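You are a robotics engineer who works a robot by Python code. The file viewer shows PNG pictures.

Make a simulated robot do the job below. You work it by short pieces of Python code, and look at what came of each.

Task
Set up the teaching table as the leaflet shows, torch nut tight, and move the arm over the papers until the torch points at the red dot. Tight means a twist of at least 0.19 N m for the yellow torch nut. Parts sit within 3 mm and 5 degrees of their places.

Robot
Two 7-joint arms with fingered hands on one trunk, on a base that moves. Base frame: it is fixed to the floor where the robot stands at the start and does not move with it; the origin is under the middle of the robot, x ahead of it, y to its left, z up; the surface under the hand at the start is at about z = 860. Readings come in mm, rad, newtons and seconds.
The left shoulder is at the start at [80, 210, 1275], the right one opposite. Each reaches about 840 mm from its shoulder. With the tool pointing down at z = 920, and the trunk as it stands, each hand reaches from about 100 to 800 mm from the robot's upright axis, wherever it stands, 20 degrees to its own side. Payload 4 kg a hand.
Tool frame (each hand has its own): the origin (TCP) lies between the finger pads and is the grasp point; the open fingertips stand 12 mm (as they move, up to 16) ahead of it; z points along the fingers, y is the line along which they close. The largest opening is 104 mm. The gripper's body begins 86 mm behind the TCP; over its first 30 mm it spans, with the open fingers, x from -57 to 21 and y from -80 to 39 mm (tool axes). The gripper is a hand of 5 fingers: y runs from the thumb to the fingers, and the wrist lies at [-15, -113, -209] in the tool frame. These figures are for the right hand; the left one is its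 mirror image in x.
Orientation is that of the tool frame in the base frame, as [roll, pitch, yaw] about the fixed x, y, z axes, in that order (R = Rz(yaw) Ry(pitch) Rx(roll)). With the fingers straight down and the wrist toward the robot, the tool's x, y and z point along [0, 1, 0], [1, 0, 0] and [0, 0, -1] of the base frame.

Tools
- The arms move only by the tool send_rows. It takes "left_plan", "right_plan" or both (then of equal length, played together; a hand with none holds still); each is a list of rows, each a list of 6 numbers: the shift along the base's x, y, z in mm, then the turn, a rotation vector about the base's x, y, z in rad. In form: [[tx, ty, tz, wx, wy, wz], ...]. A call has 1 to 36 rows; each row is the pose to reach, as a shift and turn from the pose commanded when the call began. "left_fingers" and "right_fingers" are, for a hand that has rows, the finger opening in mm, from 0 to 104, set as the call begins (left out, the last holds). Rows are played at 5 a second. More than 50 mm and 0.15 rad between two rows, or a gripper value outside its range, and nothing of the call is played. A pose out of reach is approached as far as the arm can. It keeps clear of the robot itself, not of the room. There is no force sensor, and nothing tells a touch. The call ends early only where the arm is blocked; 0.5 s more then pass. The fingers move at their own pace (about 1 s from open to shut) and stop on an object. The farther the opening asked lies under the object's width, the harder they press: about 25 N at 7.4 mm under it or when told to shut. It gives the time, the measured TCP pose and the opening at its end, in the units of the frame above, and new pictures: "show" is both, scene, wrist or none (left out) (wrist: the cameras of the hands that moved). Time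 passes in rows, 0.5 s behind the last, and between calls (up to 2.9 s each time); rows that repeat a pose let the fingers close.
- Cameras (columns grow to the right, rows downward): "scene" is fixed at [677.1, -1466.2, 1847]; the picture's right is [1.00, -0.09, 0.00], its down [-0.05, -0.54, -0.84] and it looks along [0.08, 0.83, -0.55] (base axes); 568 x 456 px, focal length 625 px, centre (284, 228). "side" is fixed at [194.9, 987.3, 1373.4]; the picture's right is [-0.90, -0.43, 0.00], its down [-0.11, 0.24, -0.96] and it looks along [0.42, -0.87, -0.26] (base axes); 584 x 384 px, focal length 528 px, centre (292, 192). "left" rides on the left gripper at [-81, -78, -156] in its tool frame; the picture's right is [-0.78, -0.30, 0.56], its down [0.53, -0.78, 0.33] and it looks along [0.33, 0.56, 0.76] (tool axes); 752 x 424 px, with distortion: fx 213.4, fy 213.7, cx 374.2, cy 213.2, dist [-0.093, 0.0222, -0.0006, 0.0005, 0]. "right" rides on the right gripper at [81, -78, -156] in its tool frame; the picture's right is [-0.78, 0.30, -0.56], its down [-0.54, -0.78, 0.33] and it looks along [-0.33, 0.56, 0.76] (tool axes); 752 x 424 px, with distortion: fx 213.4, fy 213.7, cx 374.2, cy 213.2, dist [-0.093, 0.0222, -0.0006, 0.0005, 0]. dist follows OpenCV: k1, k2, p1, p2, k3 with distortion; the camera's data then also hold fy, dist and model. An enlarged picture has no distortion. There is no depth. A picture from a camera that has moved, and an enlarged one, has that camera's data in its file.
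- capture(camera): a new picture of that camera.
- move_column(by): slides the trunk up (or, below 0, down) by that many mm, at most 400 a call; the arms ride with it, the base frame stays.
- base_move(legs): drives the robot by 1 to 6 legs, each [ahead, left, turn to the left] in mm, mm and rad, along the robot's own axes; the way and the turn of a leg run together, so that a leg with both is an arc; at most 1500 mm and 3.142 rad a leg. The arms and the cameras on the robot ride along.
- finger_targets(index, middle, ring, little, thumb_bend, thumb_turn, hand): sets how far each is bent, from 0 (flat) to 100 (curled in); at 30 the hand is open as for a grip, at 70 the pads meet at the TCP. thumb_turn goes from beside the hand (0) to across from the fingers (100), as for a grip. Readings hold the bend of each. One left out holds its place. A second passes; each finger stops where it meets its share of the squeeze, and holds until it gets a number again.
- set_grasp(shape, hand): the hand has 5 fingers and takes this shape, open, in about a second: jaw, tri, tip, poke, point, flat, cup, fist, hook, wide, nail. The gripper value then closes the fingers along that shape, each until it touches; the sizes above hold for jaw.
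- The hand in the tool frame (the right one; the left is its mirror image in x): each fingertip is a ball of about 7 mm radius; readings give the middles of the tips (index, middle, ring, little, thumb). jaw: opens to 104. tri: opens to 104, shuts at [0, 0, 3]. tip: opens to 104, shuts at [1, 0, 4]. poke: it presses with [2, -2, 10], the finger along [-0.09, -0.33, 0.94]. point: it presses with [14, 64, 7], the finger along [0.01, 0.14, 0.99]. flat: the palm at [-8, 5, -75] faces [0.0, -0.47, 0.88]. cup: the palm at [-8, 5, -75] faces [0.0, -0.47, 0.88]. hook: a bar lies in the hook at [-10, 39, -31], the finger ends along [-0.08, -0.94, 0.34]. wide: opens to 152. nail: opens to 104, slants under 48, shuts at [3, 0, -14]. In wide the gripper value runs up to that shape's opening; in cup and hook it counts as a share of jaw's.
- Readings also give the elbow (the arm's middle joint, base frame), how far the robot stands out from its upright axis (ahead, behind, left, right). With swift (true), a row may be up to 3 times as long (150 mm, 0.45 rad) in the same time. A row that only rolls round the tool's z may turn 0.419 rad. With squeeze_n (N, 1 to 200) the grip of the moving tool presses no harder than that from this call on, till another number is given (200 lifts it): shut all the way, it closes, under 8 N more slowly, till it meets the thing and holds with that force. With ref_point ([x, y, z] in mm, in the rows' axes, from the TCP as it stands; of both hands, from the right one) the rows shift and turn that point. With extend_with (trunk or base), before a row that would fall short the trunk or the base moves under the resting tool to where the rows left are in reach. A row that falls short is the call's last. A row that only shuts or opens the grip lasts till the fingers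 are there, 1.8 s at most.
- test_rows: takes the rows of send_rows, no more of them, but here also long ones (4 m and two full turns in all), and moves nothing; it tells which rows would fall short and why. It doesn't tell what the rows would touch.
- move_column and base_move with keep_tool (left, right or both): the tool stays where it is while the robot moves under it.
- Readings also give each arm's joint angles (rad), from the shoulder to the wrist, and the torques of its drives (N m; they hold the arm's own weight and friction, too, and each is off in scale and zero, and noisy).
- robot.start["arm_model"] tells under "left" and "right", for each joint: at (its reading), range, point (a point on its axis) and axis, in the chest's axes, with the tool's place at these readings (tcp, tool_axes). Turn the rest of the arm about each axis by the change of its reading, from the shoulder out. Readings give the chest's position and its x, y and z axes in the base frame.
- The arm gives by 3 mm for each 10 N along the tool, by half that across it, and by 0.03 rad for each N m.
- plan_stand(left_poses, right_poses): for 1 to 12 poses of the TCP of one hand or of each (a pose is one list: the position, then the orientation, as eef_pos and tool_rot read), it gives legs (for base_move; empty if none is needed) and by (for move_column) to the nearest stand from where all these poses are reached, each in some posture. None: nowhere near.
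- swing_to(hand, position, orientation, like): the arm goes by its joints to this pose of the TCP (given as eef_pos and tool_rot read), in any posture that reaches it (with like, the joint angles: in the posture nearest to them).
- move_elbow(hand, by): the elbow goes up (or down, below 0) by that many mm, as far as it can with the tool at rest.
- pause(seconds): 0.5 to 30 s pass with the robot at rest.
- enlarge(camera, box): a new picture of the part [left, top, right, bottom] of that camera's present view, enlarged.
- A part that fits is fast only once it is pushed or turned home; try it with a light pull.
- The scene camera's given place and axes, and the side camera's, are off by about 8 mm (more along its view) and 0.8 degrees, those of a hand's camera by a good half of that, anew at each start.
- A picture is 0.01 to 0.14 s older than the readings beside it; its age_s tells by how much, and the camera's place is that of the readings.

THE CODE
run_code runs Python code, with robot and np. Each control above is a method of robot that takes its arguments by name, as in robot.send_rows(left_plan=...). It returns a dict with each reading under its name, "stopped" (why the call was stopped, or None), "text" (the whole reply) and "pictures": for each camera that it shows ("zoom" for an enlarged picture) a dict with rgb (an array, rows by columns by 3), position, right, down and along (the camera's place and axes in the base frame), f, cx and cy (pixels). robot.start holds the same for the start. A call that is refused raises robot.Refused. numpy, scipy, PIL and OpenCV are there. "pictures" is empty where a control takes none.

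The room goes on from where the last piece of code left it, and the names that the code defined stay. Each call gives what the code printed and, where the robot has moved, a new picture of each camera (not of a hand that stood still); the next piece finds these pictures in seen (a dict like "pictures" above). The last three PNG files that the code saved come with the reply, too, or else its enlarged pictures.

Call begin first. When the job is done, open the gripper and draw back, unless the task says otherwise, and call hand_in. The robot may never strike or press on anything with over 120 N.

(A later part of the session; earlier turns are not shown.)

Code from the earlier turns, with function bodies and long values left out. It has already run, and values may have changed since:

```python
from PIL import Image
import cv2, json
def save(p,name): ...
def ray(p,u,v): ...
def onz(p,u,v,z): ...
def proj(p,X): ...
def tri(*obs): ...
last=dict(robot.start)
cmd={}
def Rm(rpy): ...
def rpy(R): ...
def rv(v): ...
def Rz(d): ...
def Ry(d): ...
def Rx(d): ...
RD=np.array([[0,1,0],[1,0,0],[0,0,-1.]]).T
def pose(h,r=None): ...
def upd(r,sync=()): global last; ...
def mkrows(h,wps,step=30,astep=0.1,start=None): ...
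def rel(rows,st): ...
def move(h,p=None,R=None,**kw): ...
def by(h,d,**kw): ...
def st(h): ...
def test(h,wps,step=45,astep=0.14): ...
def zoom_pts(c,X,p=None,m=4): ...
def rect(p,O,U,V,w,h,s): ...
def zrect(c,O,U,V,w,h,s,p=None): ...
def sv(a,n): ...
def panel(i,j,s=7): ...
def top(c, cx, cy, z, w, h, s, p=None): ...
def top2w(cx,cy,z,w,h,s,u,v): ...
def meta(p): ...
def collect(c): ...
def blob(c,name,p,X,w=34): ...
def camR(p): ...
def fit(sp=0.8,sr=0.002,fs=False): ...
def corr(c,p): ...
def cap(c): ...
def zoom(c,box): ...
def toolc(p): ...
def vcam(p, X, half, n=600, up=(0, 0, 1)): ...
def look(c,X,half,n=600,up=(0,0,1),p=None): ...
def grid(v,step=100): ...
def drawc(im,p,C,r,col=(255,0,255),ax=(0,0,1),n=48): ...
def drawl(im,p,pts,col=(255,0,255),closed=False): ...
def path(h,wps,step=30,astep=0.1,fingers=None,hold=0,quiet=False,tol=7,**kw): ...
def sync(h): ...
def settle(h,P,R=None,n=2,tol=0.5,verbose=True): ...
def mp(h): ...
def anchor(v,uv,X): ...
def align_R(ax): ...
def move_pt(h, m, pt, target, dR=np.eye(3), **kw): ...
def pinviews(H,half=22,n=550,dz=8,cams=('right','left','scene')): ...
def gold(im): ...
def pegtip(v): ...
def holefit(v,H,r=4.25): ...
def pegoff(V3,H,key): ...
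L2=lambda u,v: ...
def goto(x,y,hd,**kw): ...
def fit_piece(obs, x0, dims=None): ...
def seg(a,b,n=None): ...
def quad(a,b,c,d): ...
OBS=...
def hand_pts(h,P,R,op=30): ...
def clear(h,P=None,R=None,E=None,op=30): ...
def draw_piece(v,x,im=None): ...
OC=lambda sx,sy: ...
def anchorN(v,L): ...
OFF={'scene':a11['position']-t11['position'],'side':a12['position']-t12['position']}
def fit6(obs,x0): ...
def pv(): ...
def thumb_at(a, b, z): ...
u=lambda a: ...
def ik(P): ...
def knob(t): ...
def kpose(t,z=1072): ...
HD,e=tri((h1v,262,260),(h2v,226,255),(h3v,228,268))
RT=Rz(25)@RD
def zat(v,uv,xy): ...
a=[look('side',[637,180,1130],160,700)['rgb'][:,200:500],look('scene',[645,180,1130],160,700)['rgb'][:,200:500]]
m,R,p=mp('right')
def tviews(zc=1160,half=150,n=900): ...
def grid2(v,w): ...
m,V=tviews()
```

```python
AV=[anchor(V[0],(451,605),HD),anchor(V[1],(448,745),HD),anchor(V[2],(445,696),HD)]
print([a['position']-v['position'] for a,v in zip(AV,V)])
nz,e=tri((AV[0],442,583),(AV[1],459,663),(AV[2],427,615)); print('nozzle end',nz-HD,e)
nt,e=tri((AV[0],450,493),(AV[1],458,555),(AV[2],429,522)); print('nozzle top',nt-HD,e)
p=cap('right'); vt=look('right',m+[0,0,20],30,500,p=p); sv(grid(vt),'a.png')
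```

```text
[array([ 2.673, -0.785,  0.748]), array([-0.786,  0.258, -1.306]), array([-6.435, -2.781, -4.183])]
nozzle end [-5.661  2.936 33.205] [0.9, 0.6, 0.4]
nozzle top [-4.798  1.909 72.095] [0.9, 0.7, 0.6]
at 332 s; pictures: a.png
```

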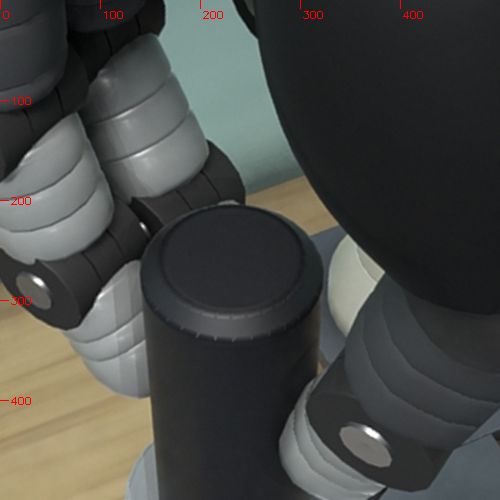

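```python
at=dict(vt); at['position']=vt['position']+(AV[0]['position']-V[0]['position'])
tp,e=tri((at,233,257),(AV[2],445,35)); print('top',tp-HD,e)
ax=(tp-nz)/np.linalg.norm(tp-nz); print(ax,np.linalg.norm(tp-nz),np.degrees(np.arccos(ax[2])))
dm=(AV[0]['position']-V[0]['position'])
move_pt('right',m+dm,nz,HD+[0,0,14],align_R(ax),step=5,astep=0.01,hold=3)
m,V=tviews(1130,130)
```

```text
top [  0.943  -1.485 258.918] [1.1, 1.1]
[ 0.029 -0.02   0.999] 225.8535830464607 2.016409657395665
right t 334.6 pos [ 732.4 -421.1 1270. ] err [-2.5 -0.9 -1.1] rerr [0.002 0.005 0.   ] grip 11.6 q [ 1.13  1.48 -0.83  1.52  1.46 -1.64 -0.12] elb [420.8, -565.0, 1276.5]
tcp [ 733.373 -422.186 1269.979]
at 335 s; pictures: scene, right, side, a.png
```

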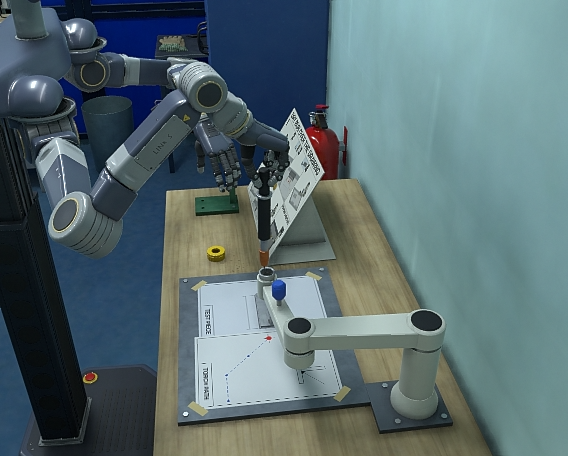

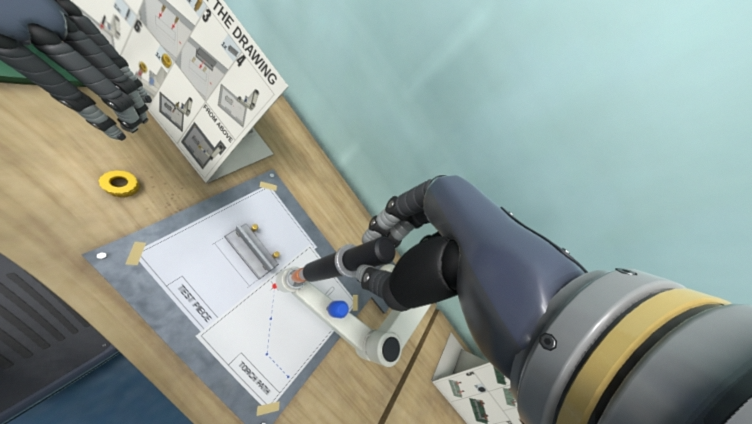

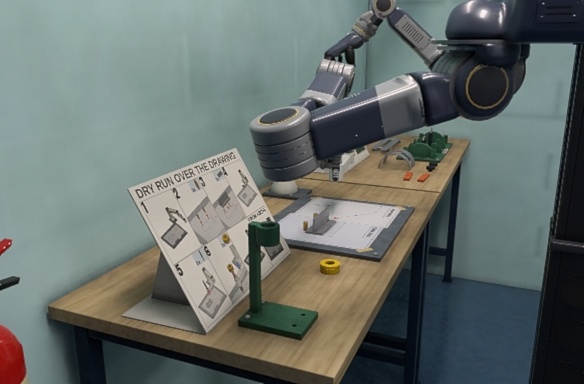

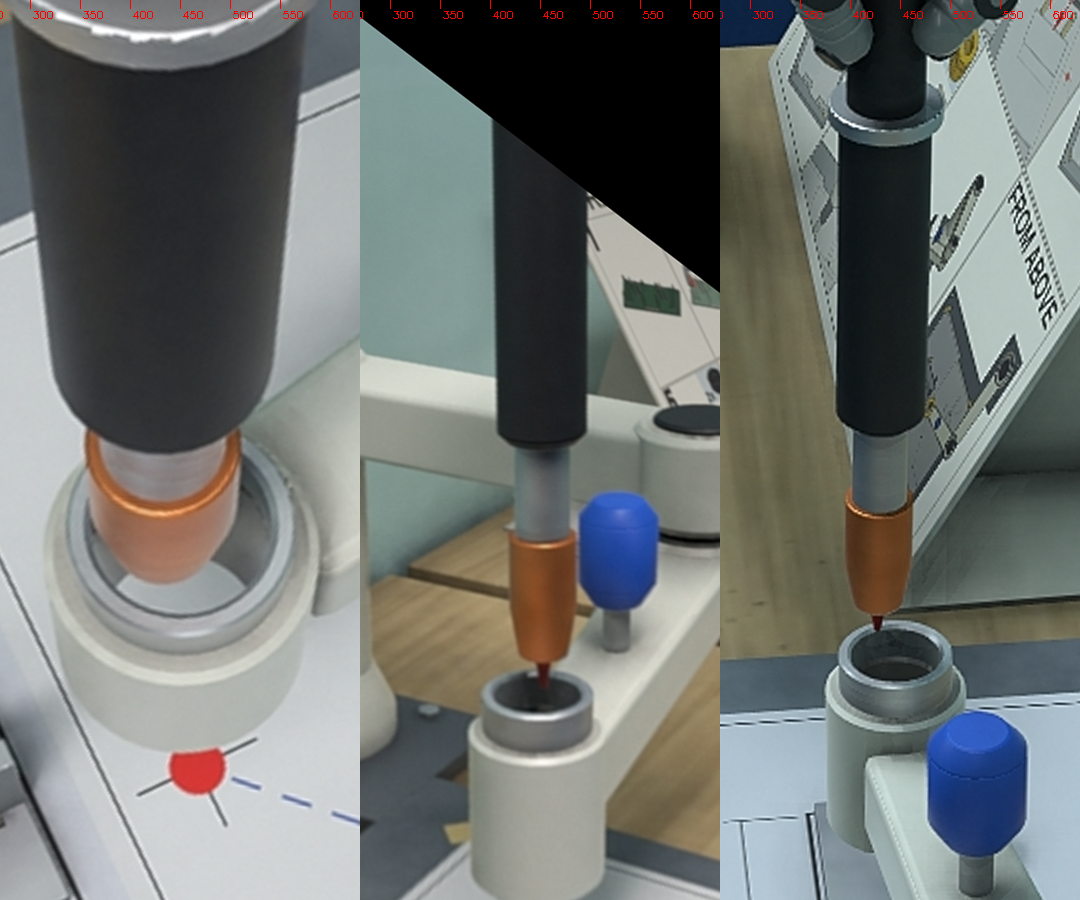

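```python
by('right',[4.8,-4.3,0],step=2,hold=2,quiet=True)
by('right',[0,0,-18],step=4,hold=2)
m,V=tviews(1130,130); print(last['right_fingertips'])
```

```text
right t 337.4 pos [ 739.7 -425.1 1252.2] err [-0.  -0.6 -0.9] rerr [ 0.005  0.004 -0.001] grip 11.7 q [ 1.13  1.43 -0.85  1.52  1.43 -1.61 -0.14] elb [419.8, -560.9, 1260.5]
tcp [ 739.101 -424.91  1250.799]
[[7.6, 12.4, 3.7], [-9.0, 7.5, 4.4], [-24.7, -5.5, -65.9], [-36.9, -5.0, -71.0], [-0.7, -16.4, 3.0]]
at 337 s; pictures: scene, right, side, a.png
```

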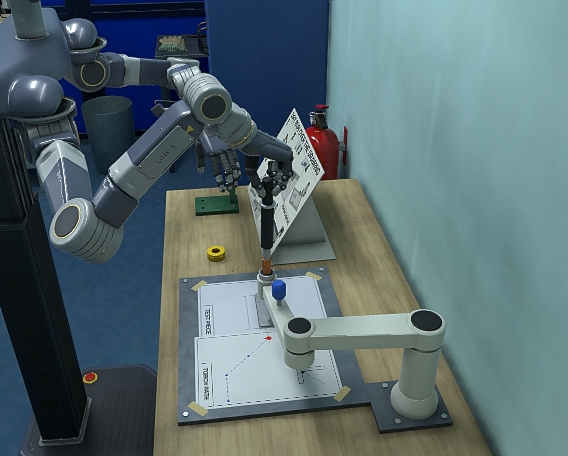

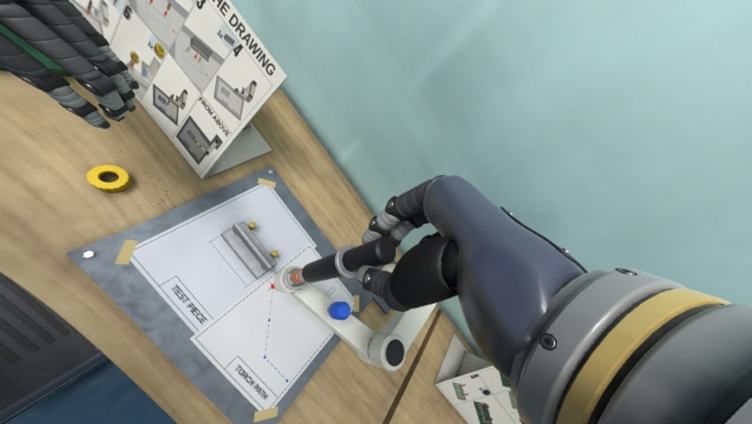

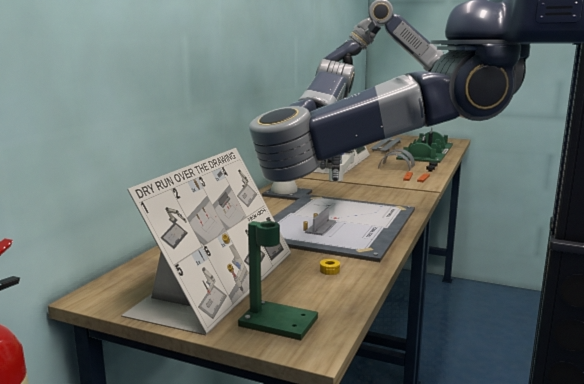

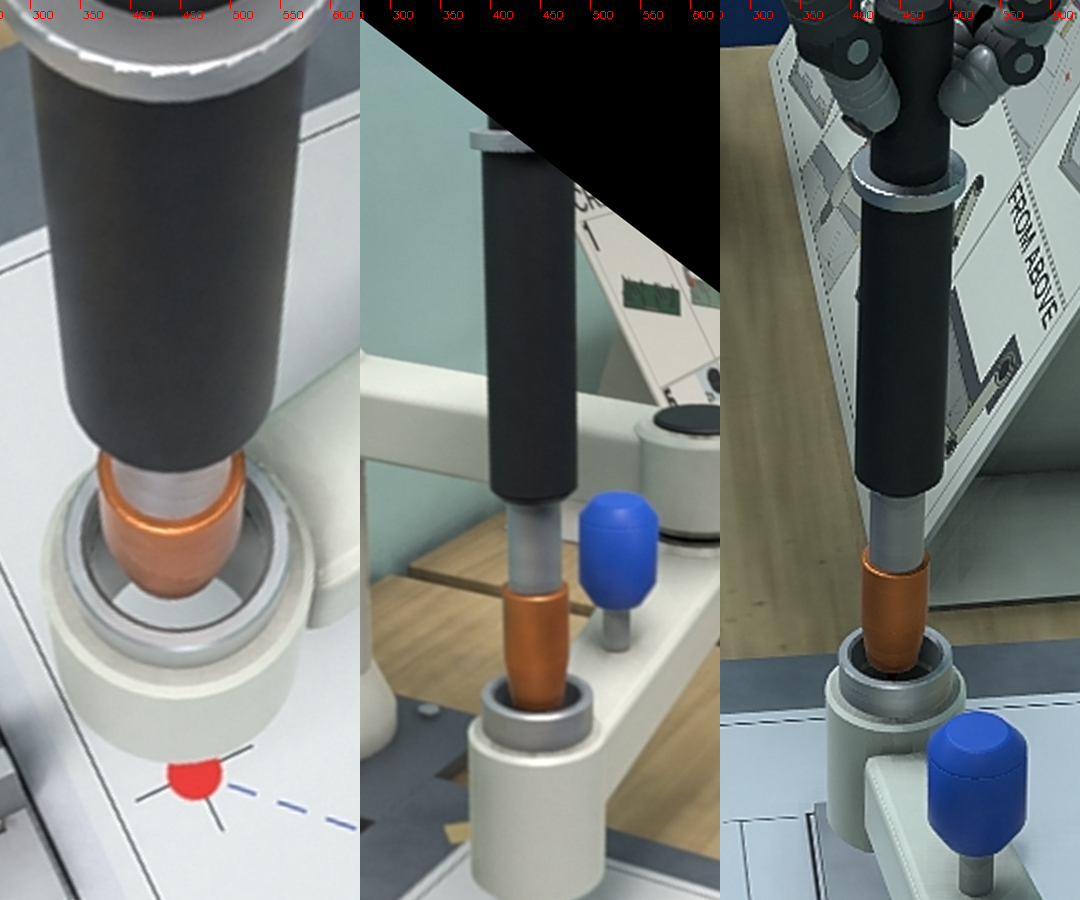

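```python
be=m+[-4.7,2,-133]
move_pt('right',m,be,be+[-1.3,-0.5,-56],Ry(-1.2)@Rx(-0.4),step=6,hold=2)
m,V=tviews(1110,100); print(last['right_fingertips'])
```

```text
right t 339.9 pos [ 735.3 -423.4 1196.7] err [-0.3  0.7 -0.5] rerr [ 0.004  0.002 -0.   ] grip 11.7 q [ 1.18  1.28 -0.93  1.64  1.34 -1.52 -0.17] elb [396.8, -556.5, 1221.7]
tcp [ 734.915 -423.233 1196.775]
[[7.6, 12.4, 3.7], [-9.0, 7.5, 4.4], [-24.7, -5.5, -65.9], [-36.9, -5.0, -71.0], [-0.7, -16.4, 3.0]]
at 340 s; pictures: scene, right, side, a.png
```

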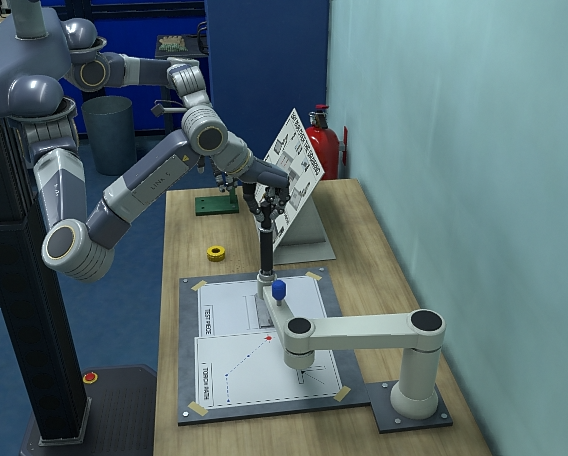

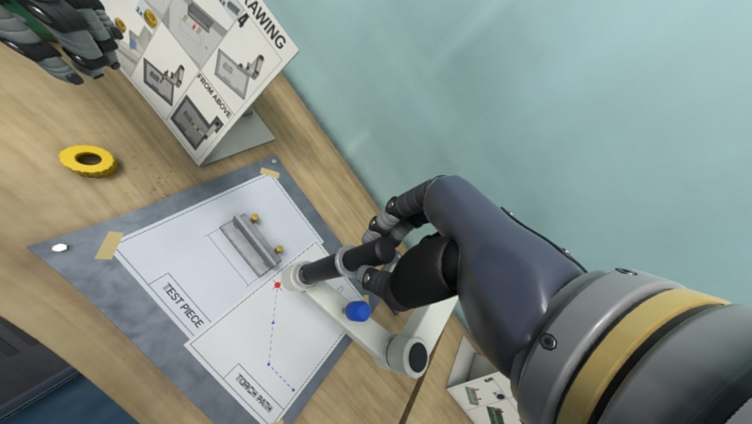

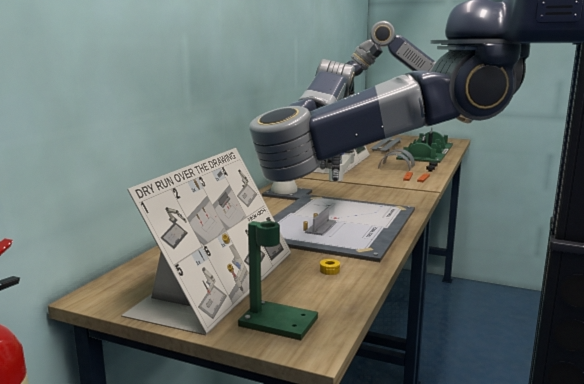

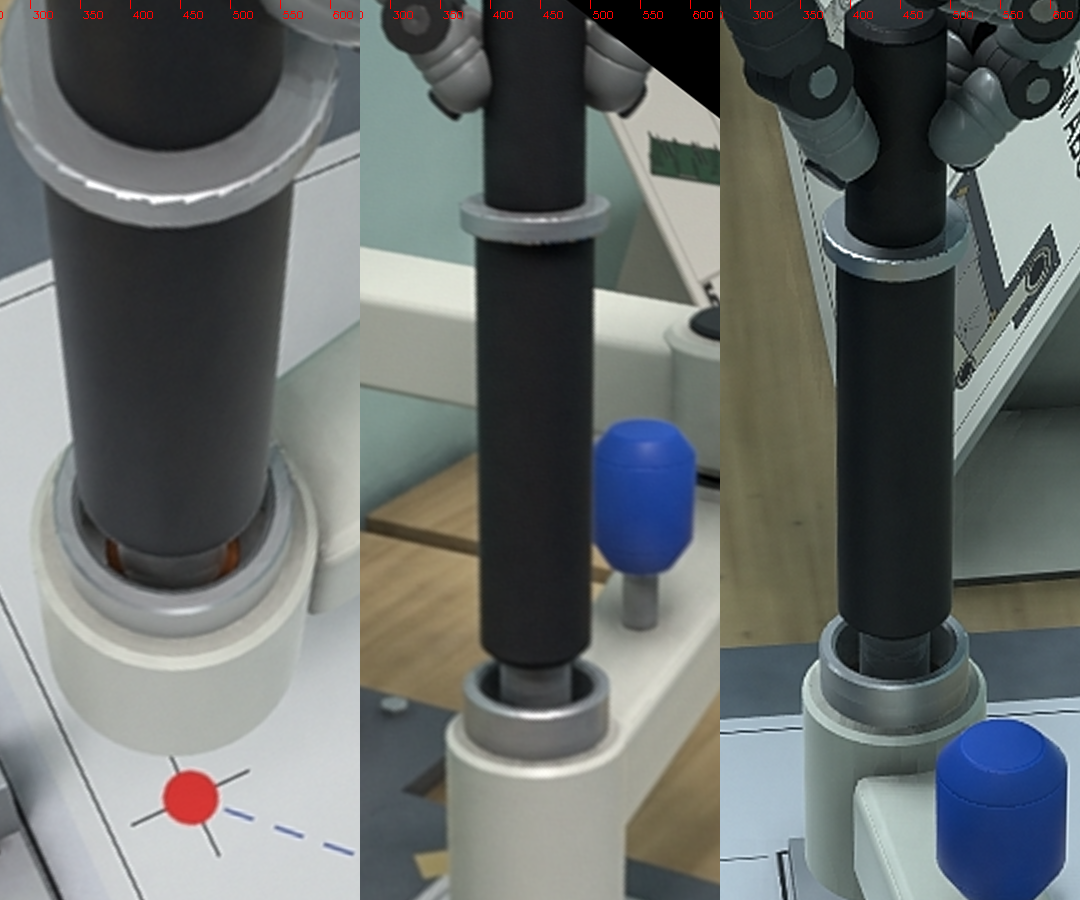

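```python
by('right',[0,0,-40],step=5,hold=1)
m,V=tviews(1090,100); print(last['right_fingertips']); sv(np.array(Image.open('a.png')),'b.png')
if abs(m[2]-cmd['right'][0][2])<3:
    by('right',[0,0,-60],step=7,hold=1)
    m,V=tviews(1030,130); print(last['right_fingertips'])
```

```text
right t 341.9 pos [ 734.4 -424.  1154.8] err [-1.2  0.1 -2.4] rerr [ 0.003  0.004 -0.   ] grip 11.7 q [ 1.22  1.19 -1.    1.66  1.27 -1.46 -0.21] elb [382.3, -552.8, 1195.2]
tcp [ 735.695 -424.445 1155.489]
[[7.6, 12.4, 3.7], [-9.0, 7.5, 4.4], [-24.7, -5.5, -65.9], [-36.9, -5.0, -71.0], [-0.7, -16.4, 3.0]]
right t 344.1 pos [ 734.8 -424.3 1096.8] err [-0.8 -0.2 -0.4] rerr [ 0.003  0.004 -0.   ] grip 12.5 q [ 1.26  1.06 -1.09  1.67  1.18 -1.37 -0.27] elb [363.7, -538.6, 1159.5]
tcp [ 735.521 -425.041 1096.352]
[[8.9, 13.1, 3.3], [-10.0, 7.4, 3.1], [-24.7, -5.5, -65.9], [-36.9, -5.0, -71.0], [0.1, -16.1, 2.5]]
at 344 s; pictures: scene, right, side, b.png, a.png
```

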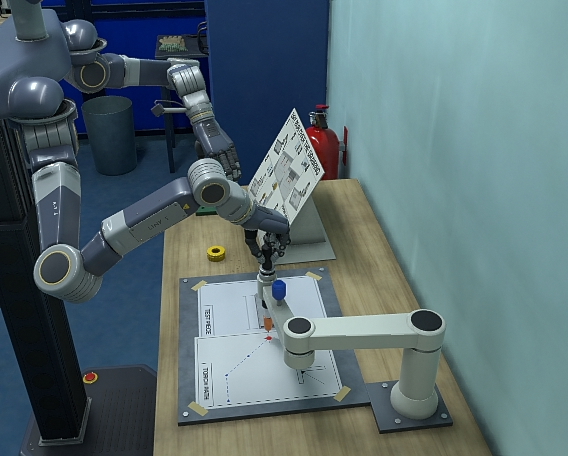

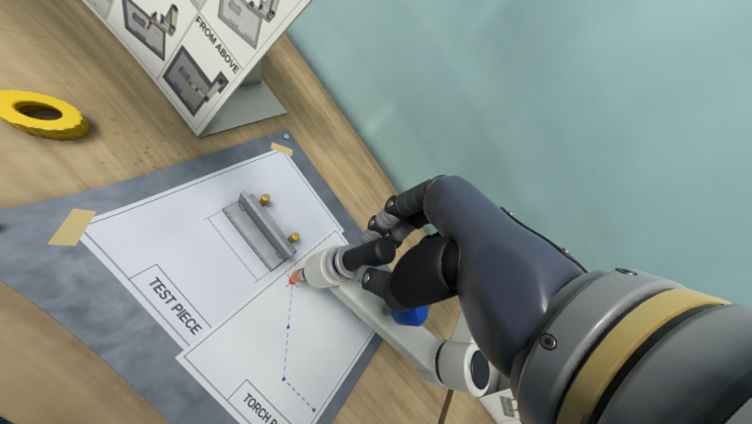

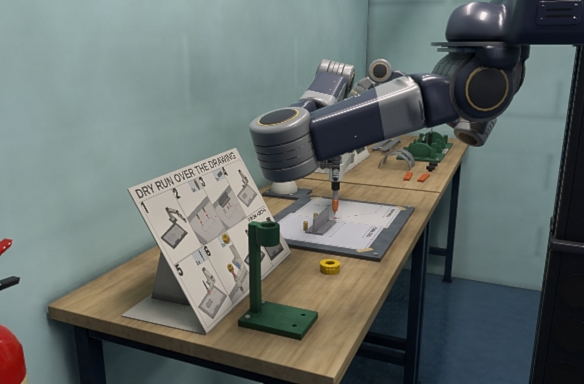

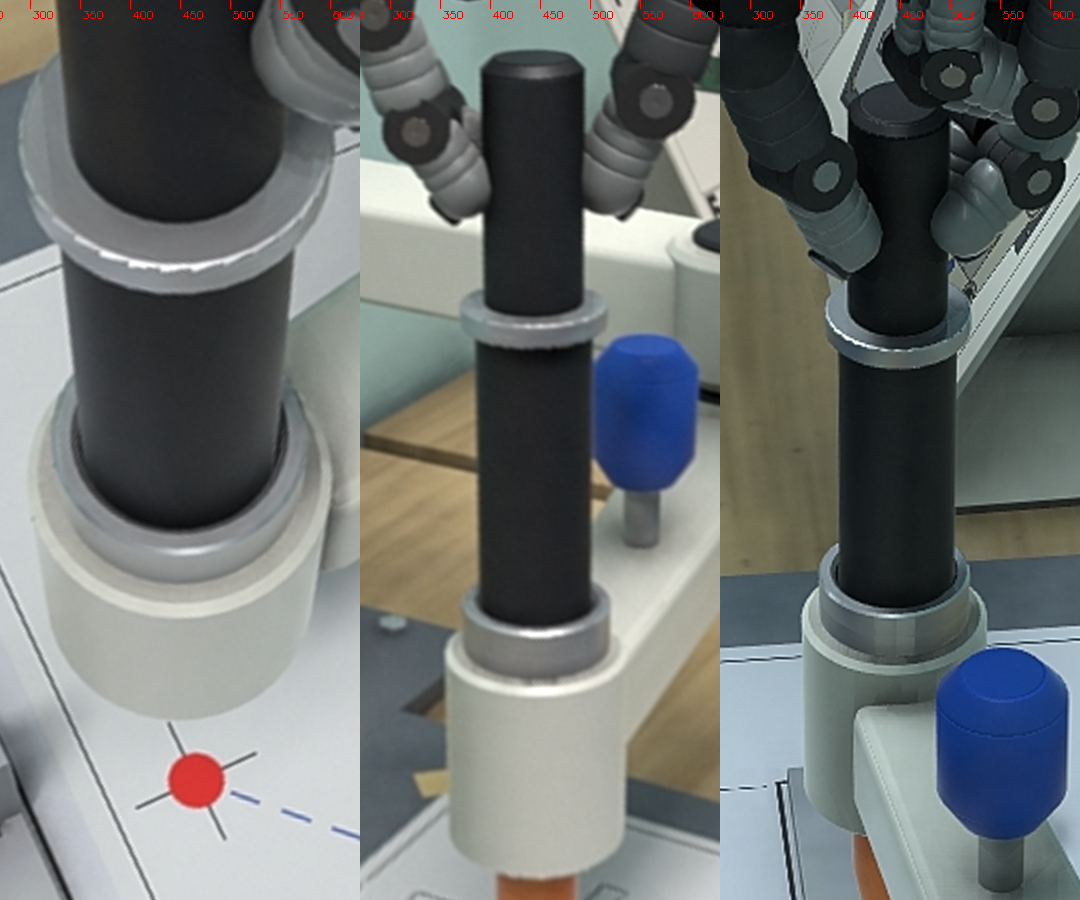

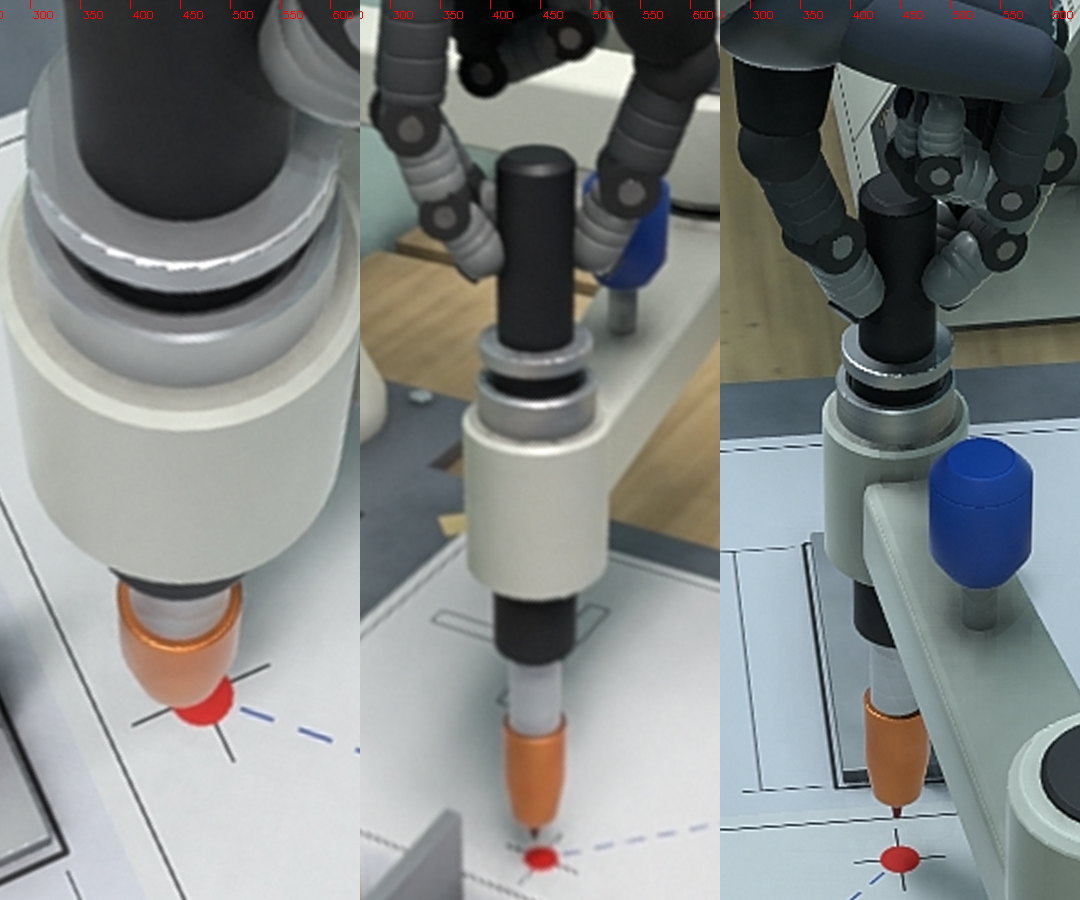

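```python
by('right',[-0.5,0.5,-8.5],step=2,hold=2)
by('right',[0,0,0],fingers=48,hold=3,quiet=True)
by('right',[0,0,60],step=12,hold=1)
m,V=tviews(1020,130)
n1=look('left',[615,-82,870],45,600); sv(grid(n1),'b.png')
```

```text
right t 345.5 pos [ 734.8 -423.7 1089.1] err [-0.3 -0.1  0.4] rerr [ 0.002  0.002 -0.   ] grip 11.6 q [ 1.27  1.04 -1.1   1.67  1.17 -1.36 -0.28] elb [363.4, -537.0, 1158.0]
right t 349.6 pos [ 735.6 -424.6 1147.6] err [ 0.5 -1.  -1.1] rerr [ 0.003  0.002 -0.001] grip 48.1 q [ 1.22  1.17 -1.01  1.66  1.26 -1.45 -0.22] elb [385.5, -547.8, 1190.9]
tcp [ 735.629 -424.738 1148.794]
at 350 s; pictures: scene, right, side, a.png, b.png
```

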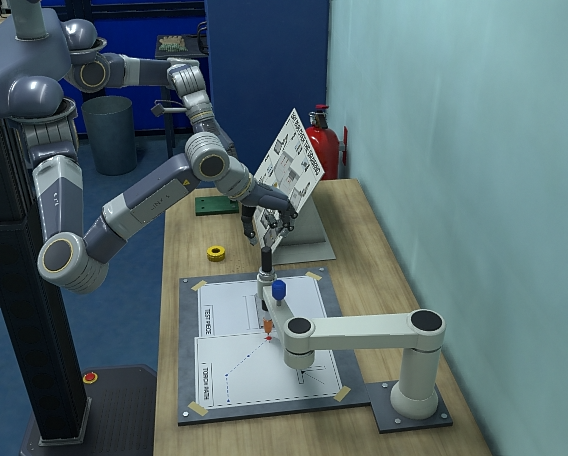

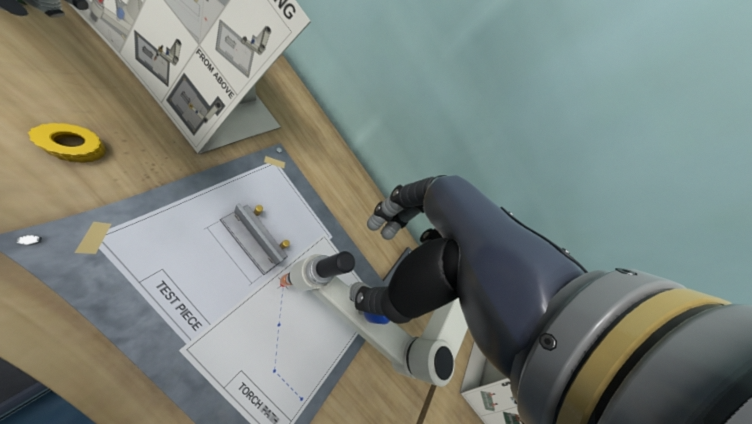

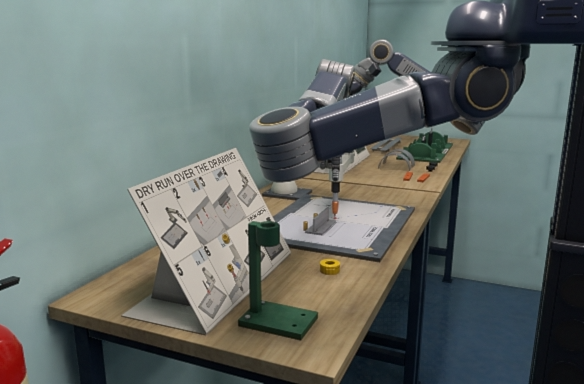

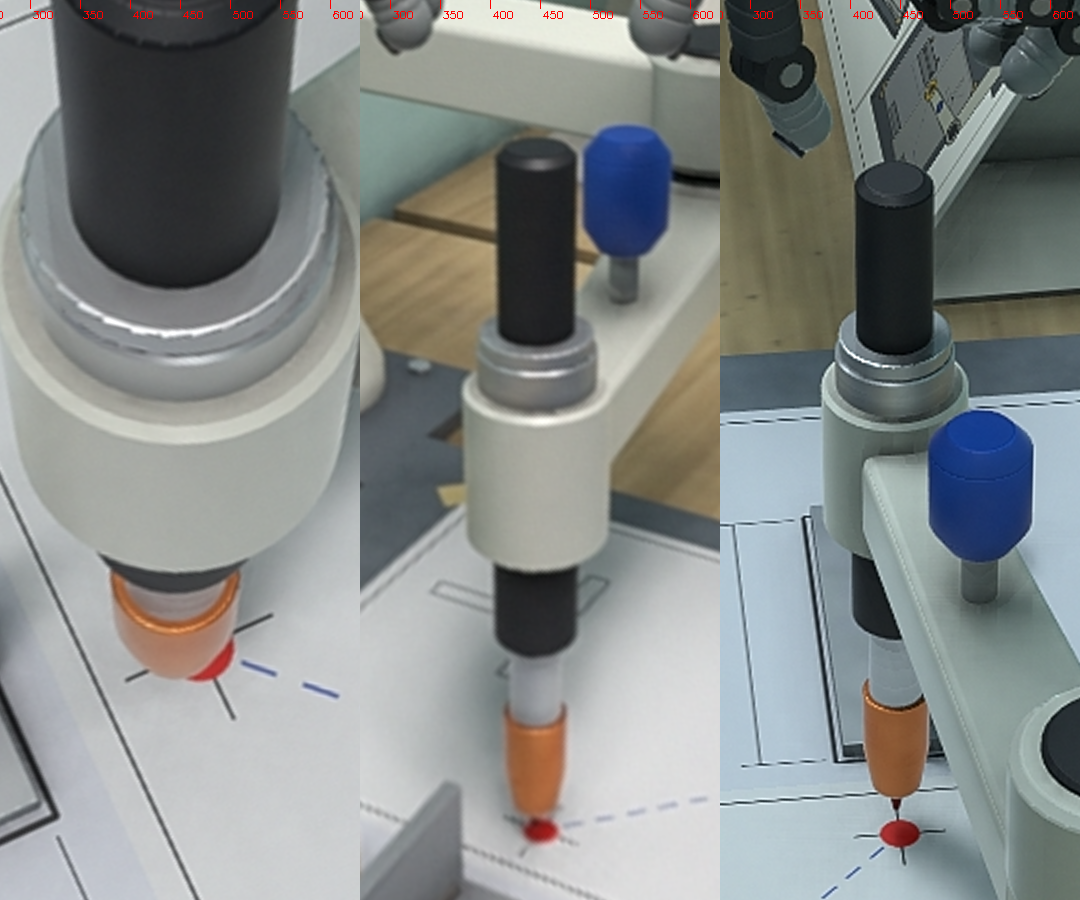

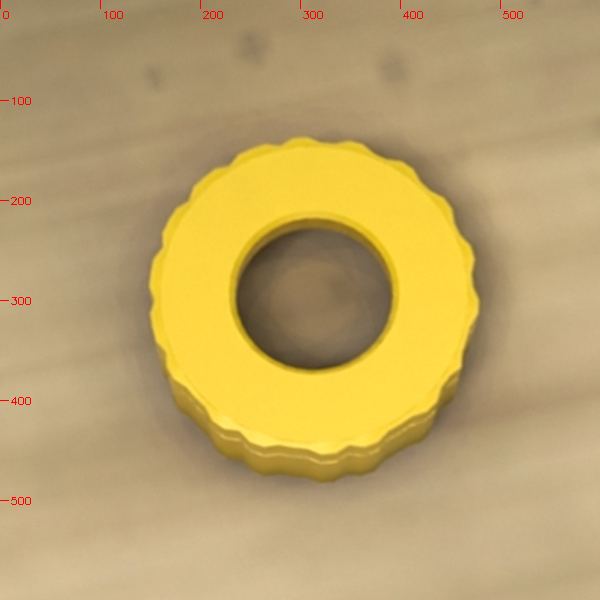

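```python
OBS['torch']=(seg([637,180,870],[650,180,1040]),35)
OBS['tarm']=(np.vstack([seg([1009,-632,860],[1009,-632,1050]),seg([1009,-632,1050],[779,-629,1050]),seg([779,-629,1020],[732,-422,1020]),seg([751,-505,1020],[751,-505,1055]),seg([732,-422,900],[732,-422,1075])]),34)
path('left',[([540,200,1250],Rz(-20)@RD),([540,400,1280],RD)])
RN=Rz(5)@RD
r=path('right',[([700,-350,1160],Rz(15)@RD),([630,-160,1100],RN),([615,-90,950],RN)],fingers=76,hold=1); print(clear('right',op=76))
m,R,p=mp('right'); n2=look('right',[615,-82,870],45,600,p=p); n3=look('side',np.array([615,-82,870])-OFF['side'],45,600)
sv(np.hstack([grid(n2),grid(n3)]),'a.png')
```

```text
left t 353.8 pos [ 539.9  399.4 1283.1] err [-0.1 -0.6  3.1] rerr [ 0.001 -0.002 -0.002] grip 103.7 q [ 1.76  1.44 -0.69  1.74  1.62 -1.81 -0.06] elb [231.0, 418.9, 1258.4]
right t 358.4 pos [614.2 -89.8 948.2] err [-0.8  0.2 -1.8] rerr [-0.     0.     0.003] grip 74.5 q [ 0.51  0.85 -1.81  1.94  0.18 -1.54  1.4 ] elb [495.2, -415.7, 1122.7]
{'leaflet': (104, 'idx'), 'tarm': (142, 'elbow'), 'torch': (177, 'cam'), 'wall': (405, 'idx'), 'table': (99, 'thumb')}
at 358 s; pictures: scene, right, left, side, a.png
```

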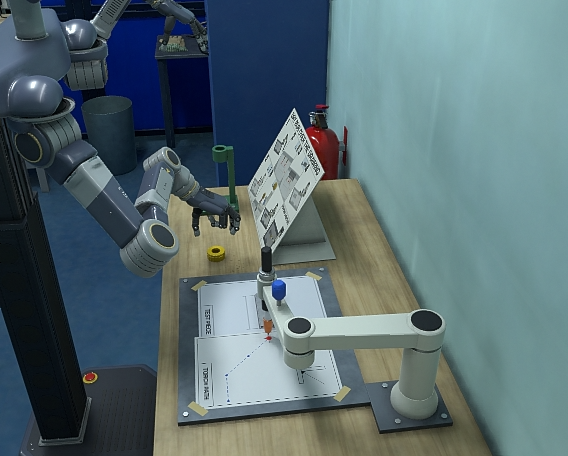

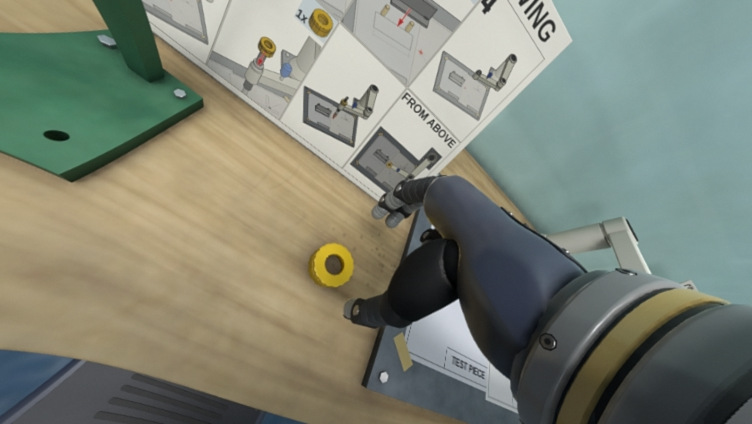

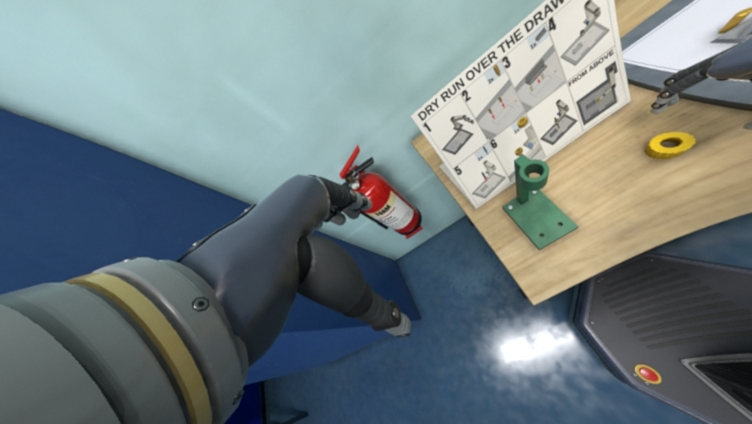

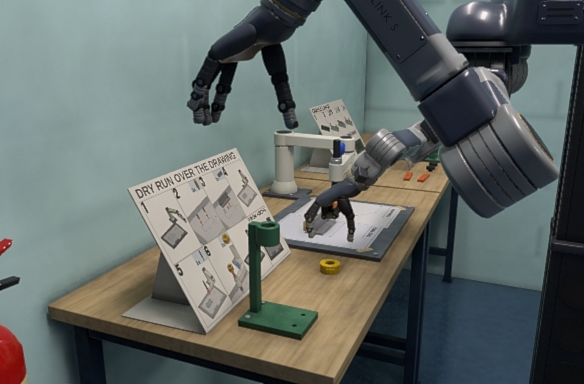

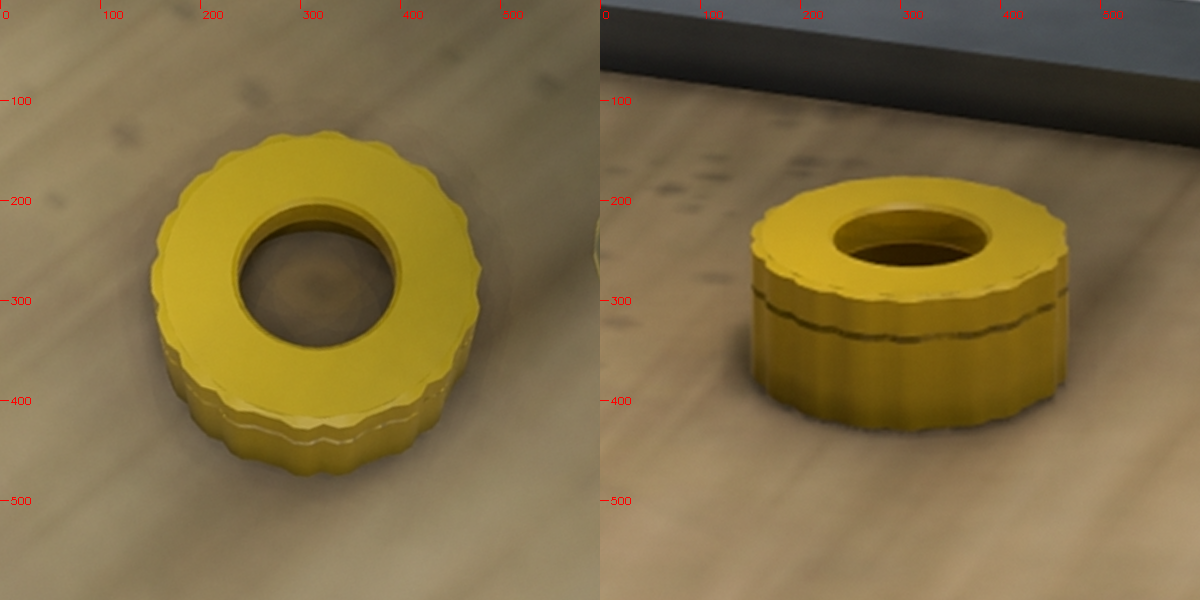

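```python
NT,e=tri((n1,314,294),(n2,317,273)); print(NT,e, onz(n2,317,273,879),onz(n1,314,294,879))
NT=onz(n2,317,273,879)
GN=np.r_[NT[:2],873.]-RN@[0,-0.5,0]
path('right',[(GN+[0,0,25],RN),(GN+[0,0,8],RN)],step=15,hold=1)
m,R,p=mp('right'); print(R.T@(NT-m))
move('right',cmd['right'][0]+(GN-m),step=4,hold=1)
m,R,p=mp('right'); print(m,R.T@(NT-m)); v=look('right',NT,50,600,p=p); im=grid(v); drawc(im,v,NT,12.5)
sv(np.hstack([im,look('side',NT-OFF['side'],60,600)['rgb']]),'a.png')
```

```text
[612.845 -83.702 880.265] [0.2, 0.2] [613.493 -84.05  879.   ] [613.005 -83.822 879.   ]
right t 360.0 pos [613.9 -82.7 879. ] err [-0.1  1.3 -2. ] rerr [-0.002  0.     0.003] grip 74.5 q [ 0.52  0.76 -1.94  1.77  0.06 -1.37  1.48] elb [481.1, -407.5, 1105.3]
[-0.966 -0.793  0.57 ]
right t 360.6 pos [614.6 -84.9 873.7] err [ 0.8  0.1 -0.7] rerr [-0.001  0.001  0.003] grip 74.5 q [ 0.53  0.76 -1.95  1.75  0.04 -1.35  1.48] elb [480.0, -409.7, 1104.8]
[614.407 -84.894 874.457] [ 0.911 -0.828 -4.547]
at 361 s; pictures: scene, right, side, a.png
```

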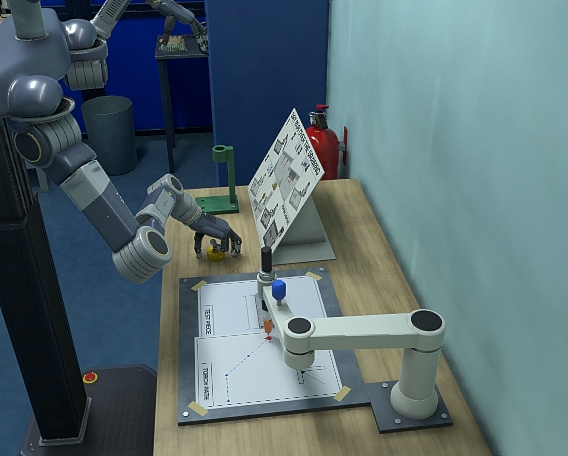

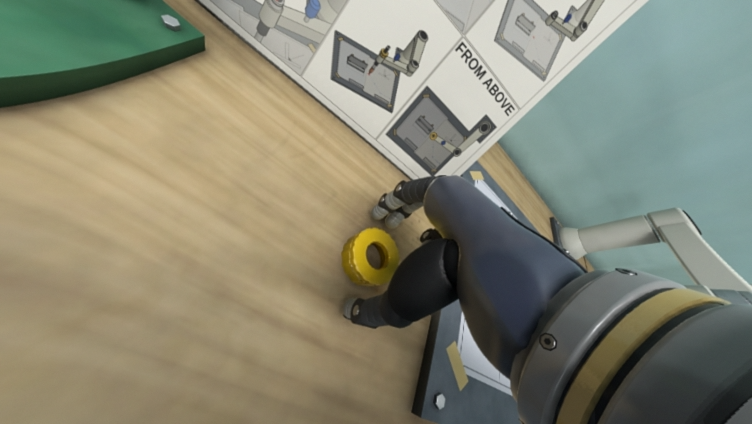

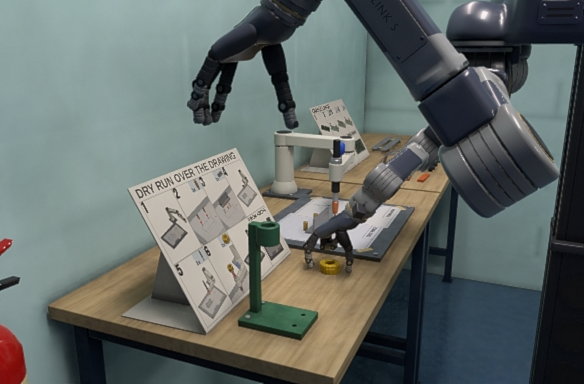

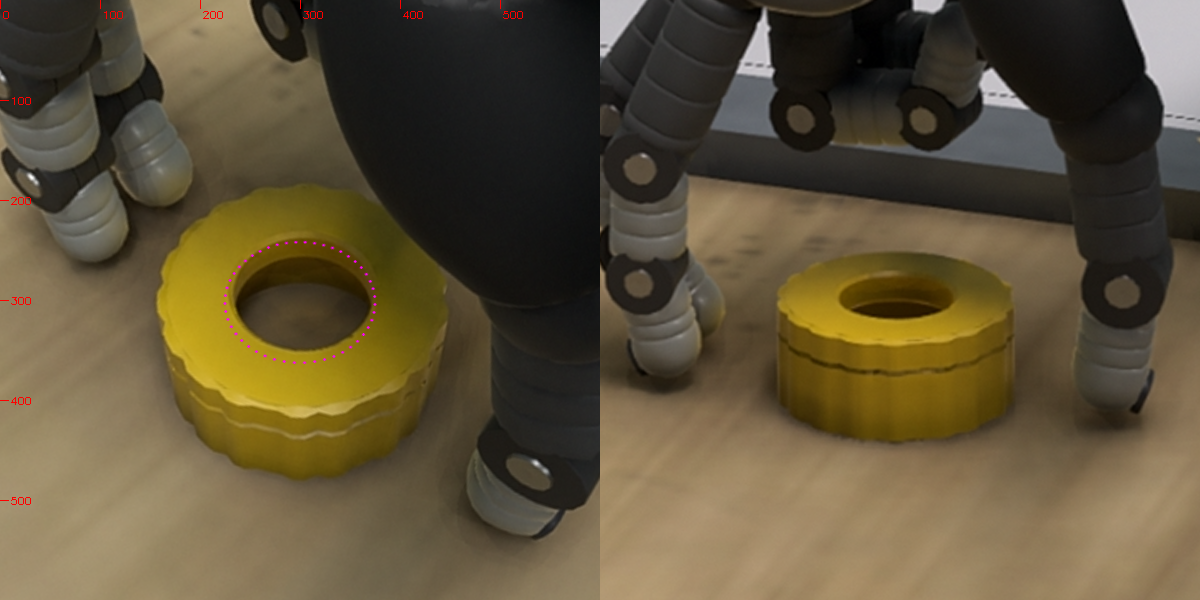

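```python
by('right',[-0.3,0.2,0],quiet=True)
by('right',[0,0,0],fingers=0,hold=4,squeeze_n=15); print(last['right_fingertips'])
by('right',[0,0,30],step=8,hold=1); print(last['right_fingertips'])
m,R,p=mp('right'); sv(np.hstack([look('right',m,50,600,p=p)['rgb'],look('side',m-OFF['side'],60,600)['rgb'],look('scene',m-OFF['scene'],60,600)['rgb']]),'a.png')
```

```text
right t 363.6 pos [612.8 -84.  871.9] err [-0.7  0.8 -2.5] rerr [-0.001 -0.002  0.003] grip 39.4 q [ 0.53  0.75 -1.96  1.75  0.04 -1.35  1.48] elb [476.8, -410.8, 1105.0]
[[9.4, 26.2, 3.9], [-8.7, 25.5, 4.3], [-25.3, -6.0, -64.0], [-37.4, -6.2, -69.3], [0.7, -30.2, 2.8]]
right t 365.0 pos [613.9 -84.6 903.4] err [ 0.4  0.2 -1. ] rerr [-0.002 -0.002  0.003] grip 39.0 q [ 0.52  0.79 -1.9   1.83  0.09 -1.43  1.45] elb [484.0, -412.8, 1112.6]
[[10.4, 24.4, 3.8], [-10.1, 25.2, 4.1], [-24.5, -5.4, -65.9], [-36.8, -5.5, -70.9], [-0.2, -28.3, 3.0]]
at 365 s; pictures: scene, right, side, a.png
```

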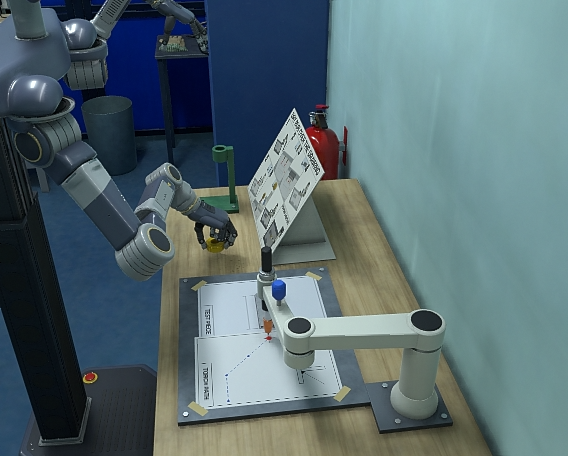

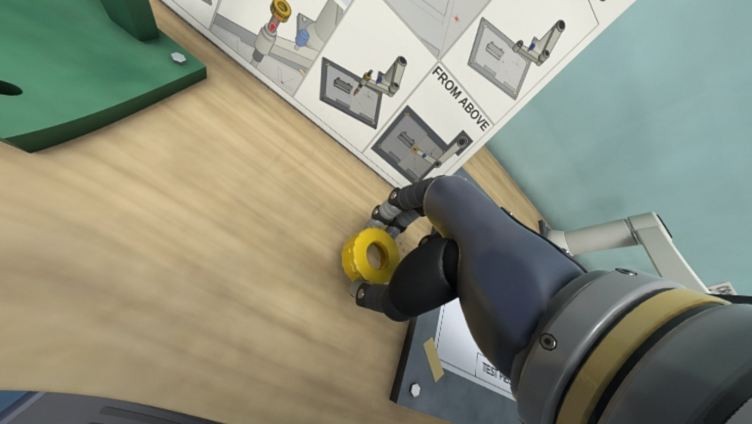

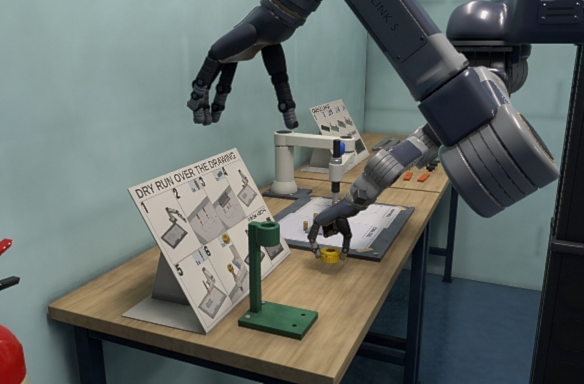

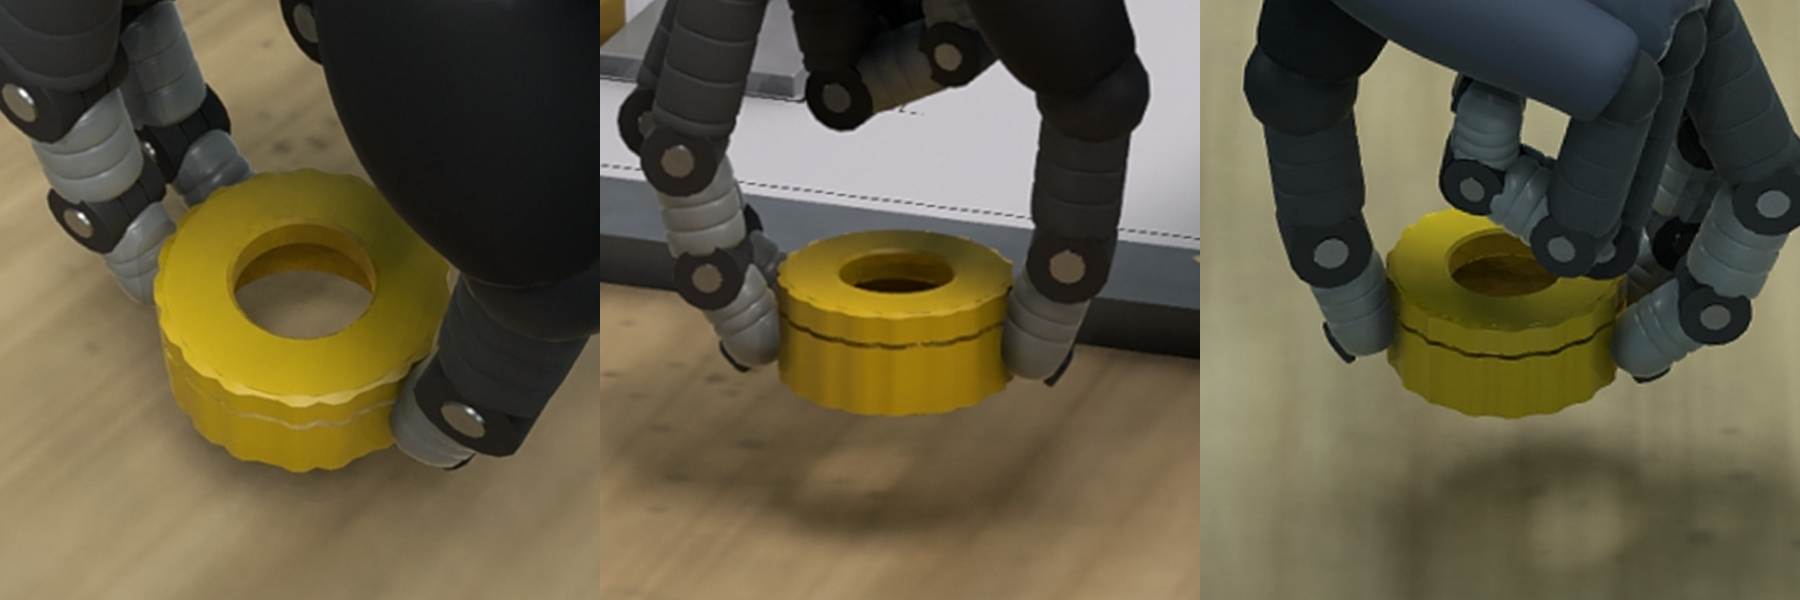

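```python
RN2=Rz(70)@RD
AX=np.array([733.,-422.3])
W=[([620,-100,1050],Rz(15)@RD),([650,-200,1165],Rz(35)@RD),([AX[0],AX[1],1165],RN2),([AX[0],AX[1],1140],RN2)]
test('right',W+[([AX[0],AX[1],1050],RN2),([AX[0],AX[1],1050],Rz(110)@RD),([AX[0],AX[1],1050],Rz(30)@RD),([AX[0],AX[1],1050],Rz(-40)@RD)])
r=path('right',W,step=25,hold=2); print(clear('right',op=40),last['right_fingertips'])
path('left',[([540,200,1250],Rz(-20)@RD),([620,-90,1060],Rz(-60)@RD)],hold=1)
def nviews(z=1115,half=50,n=600):
    m,R,p=mp('right'); C=np.r_[AX,z]
    V=[look('right',C,half,n,p=p),look('left',C,half,n),look('scene',C+[6.4,2.8,4.2],half,n)]
    sv(np.hstack([grid(v,50) for v in V]),'a.png'); print('tcp',m); return m,R,V
m,R,V=nviews()
```

```text
every row is in reach
right fingertips at the last pose, as now bent (base frame): [[758.0, -430.0, 1045.0], [745.0, -446.0, 1045.0], [713.0, -438.0, 1115.0], [704.0, -447.0, 1119.0], [710.0, -403.0, 1046.0]]
right t 370.3 pos [ 735.1 -422.3 1139.5] err [ 2.1  0.  -0.5] rerr [0.001 0.002 0.   ] grip 39.1 q [ 1.04  1.29 -0.99  1.2   1.67 -1.71 -1.08] elb [434.5, -542.9, 1223.3]
{'leaflet': (282, 'idx'), 'tarm': (52, 'thumb'), 'torch': (532, 'idx'), 'wall': (309, 'lit'), 'table': (290, 'thumb')} [[8.6, 25.6, 3.6], [-9.8, 26.3, 4.1], [-24.5, -5.4, -65.9], [-36.8, -5.5, -70.9], [-0.4, -29.1, 3.1]]
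left t 374.8 pos [ 619.   -90.7 1060.9] err [-1.  -0.7  0.9] rerr [ 0.005 -0.001  0.003] grip 103.7 q [ 0.59  1.18 -1.51  1.97  1.04 -1.15  0.3 ] elb [520.2, 302.5, 1205.5]
tcp [ 735.243 -423.427 1139.527]
at 375 s; pictures: scene, right, left, side, a.png
```

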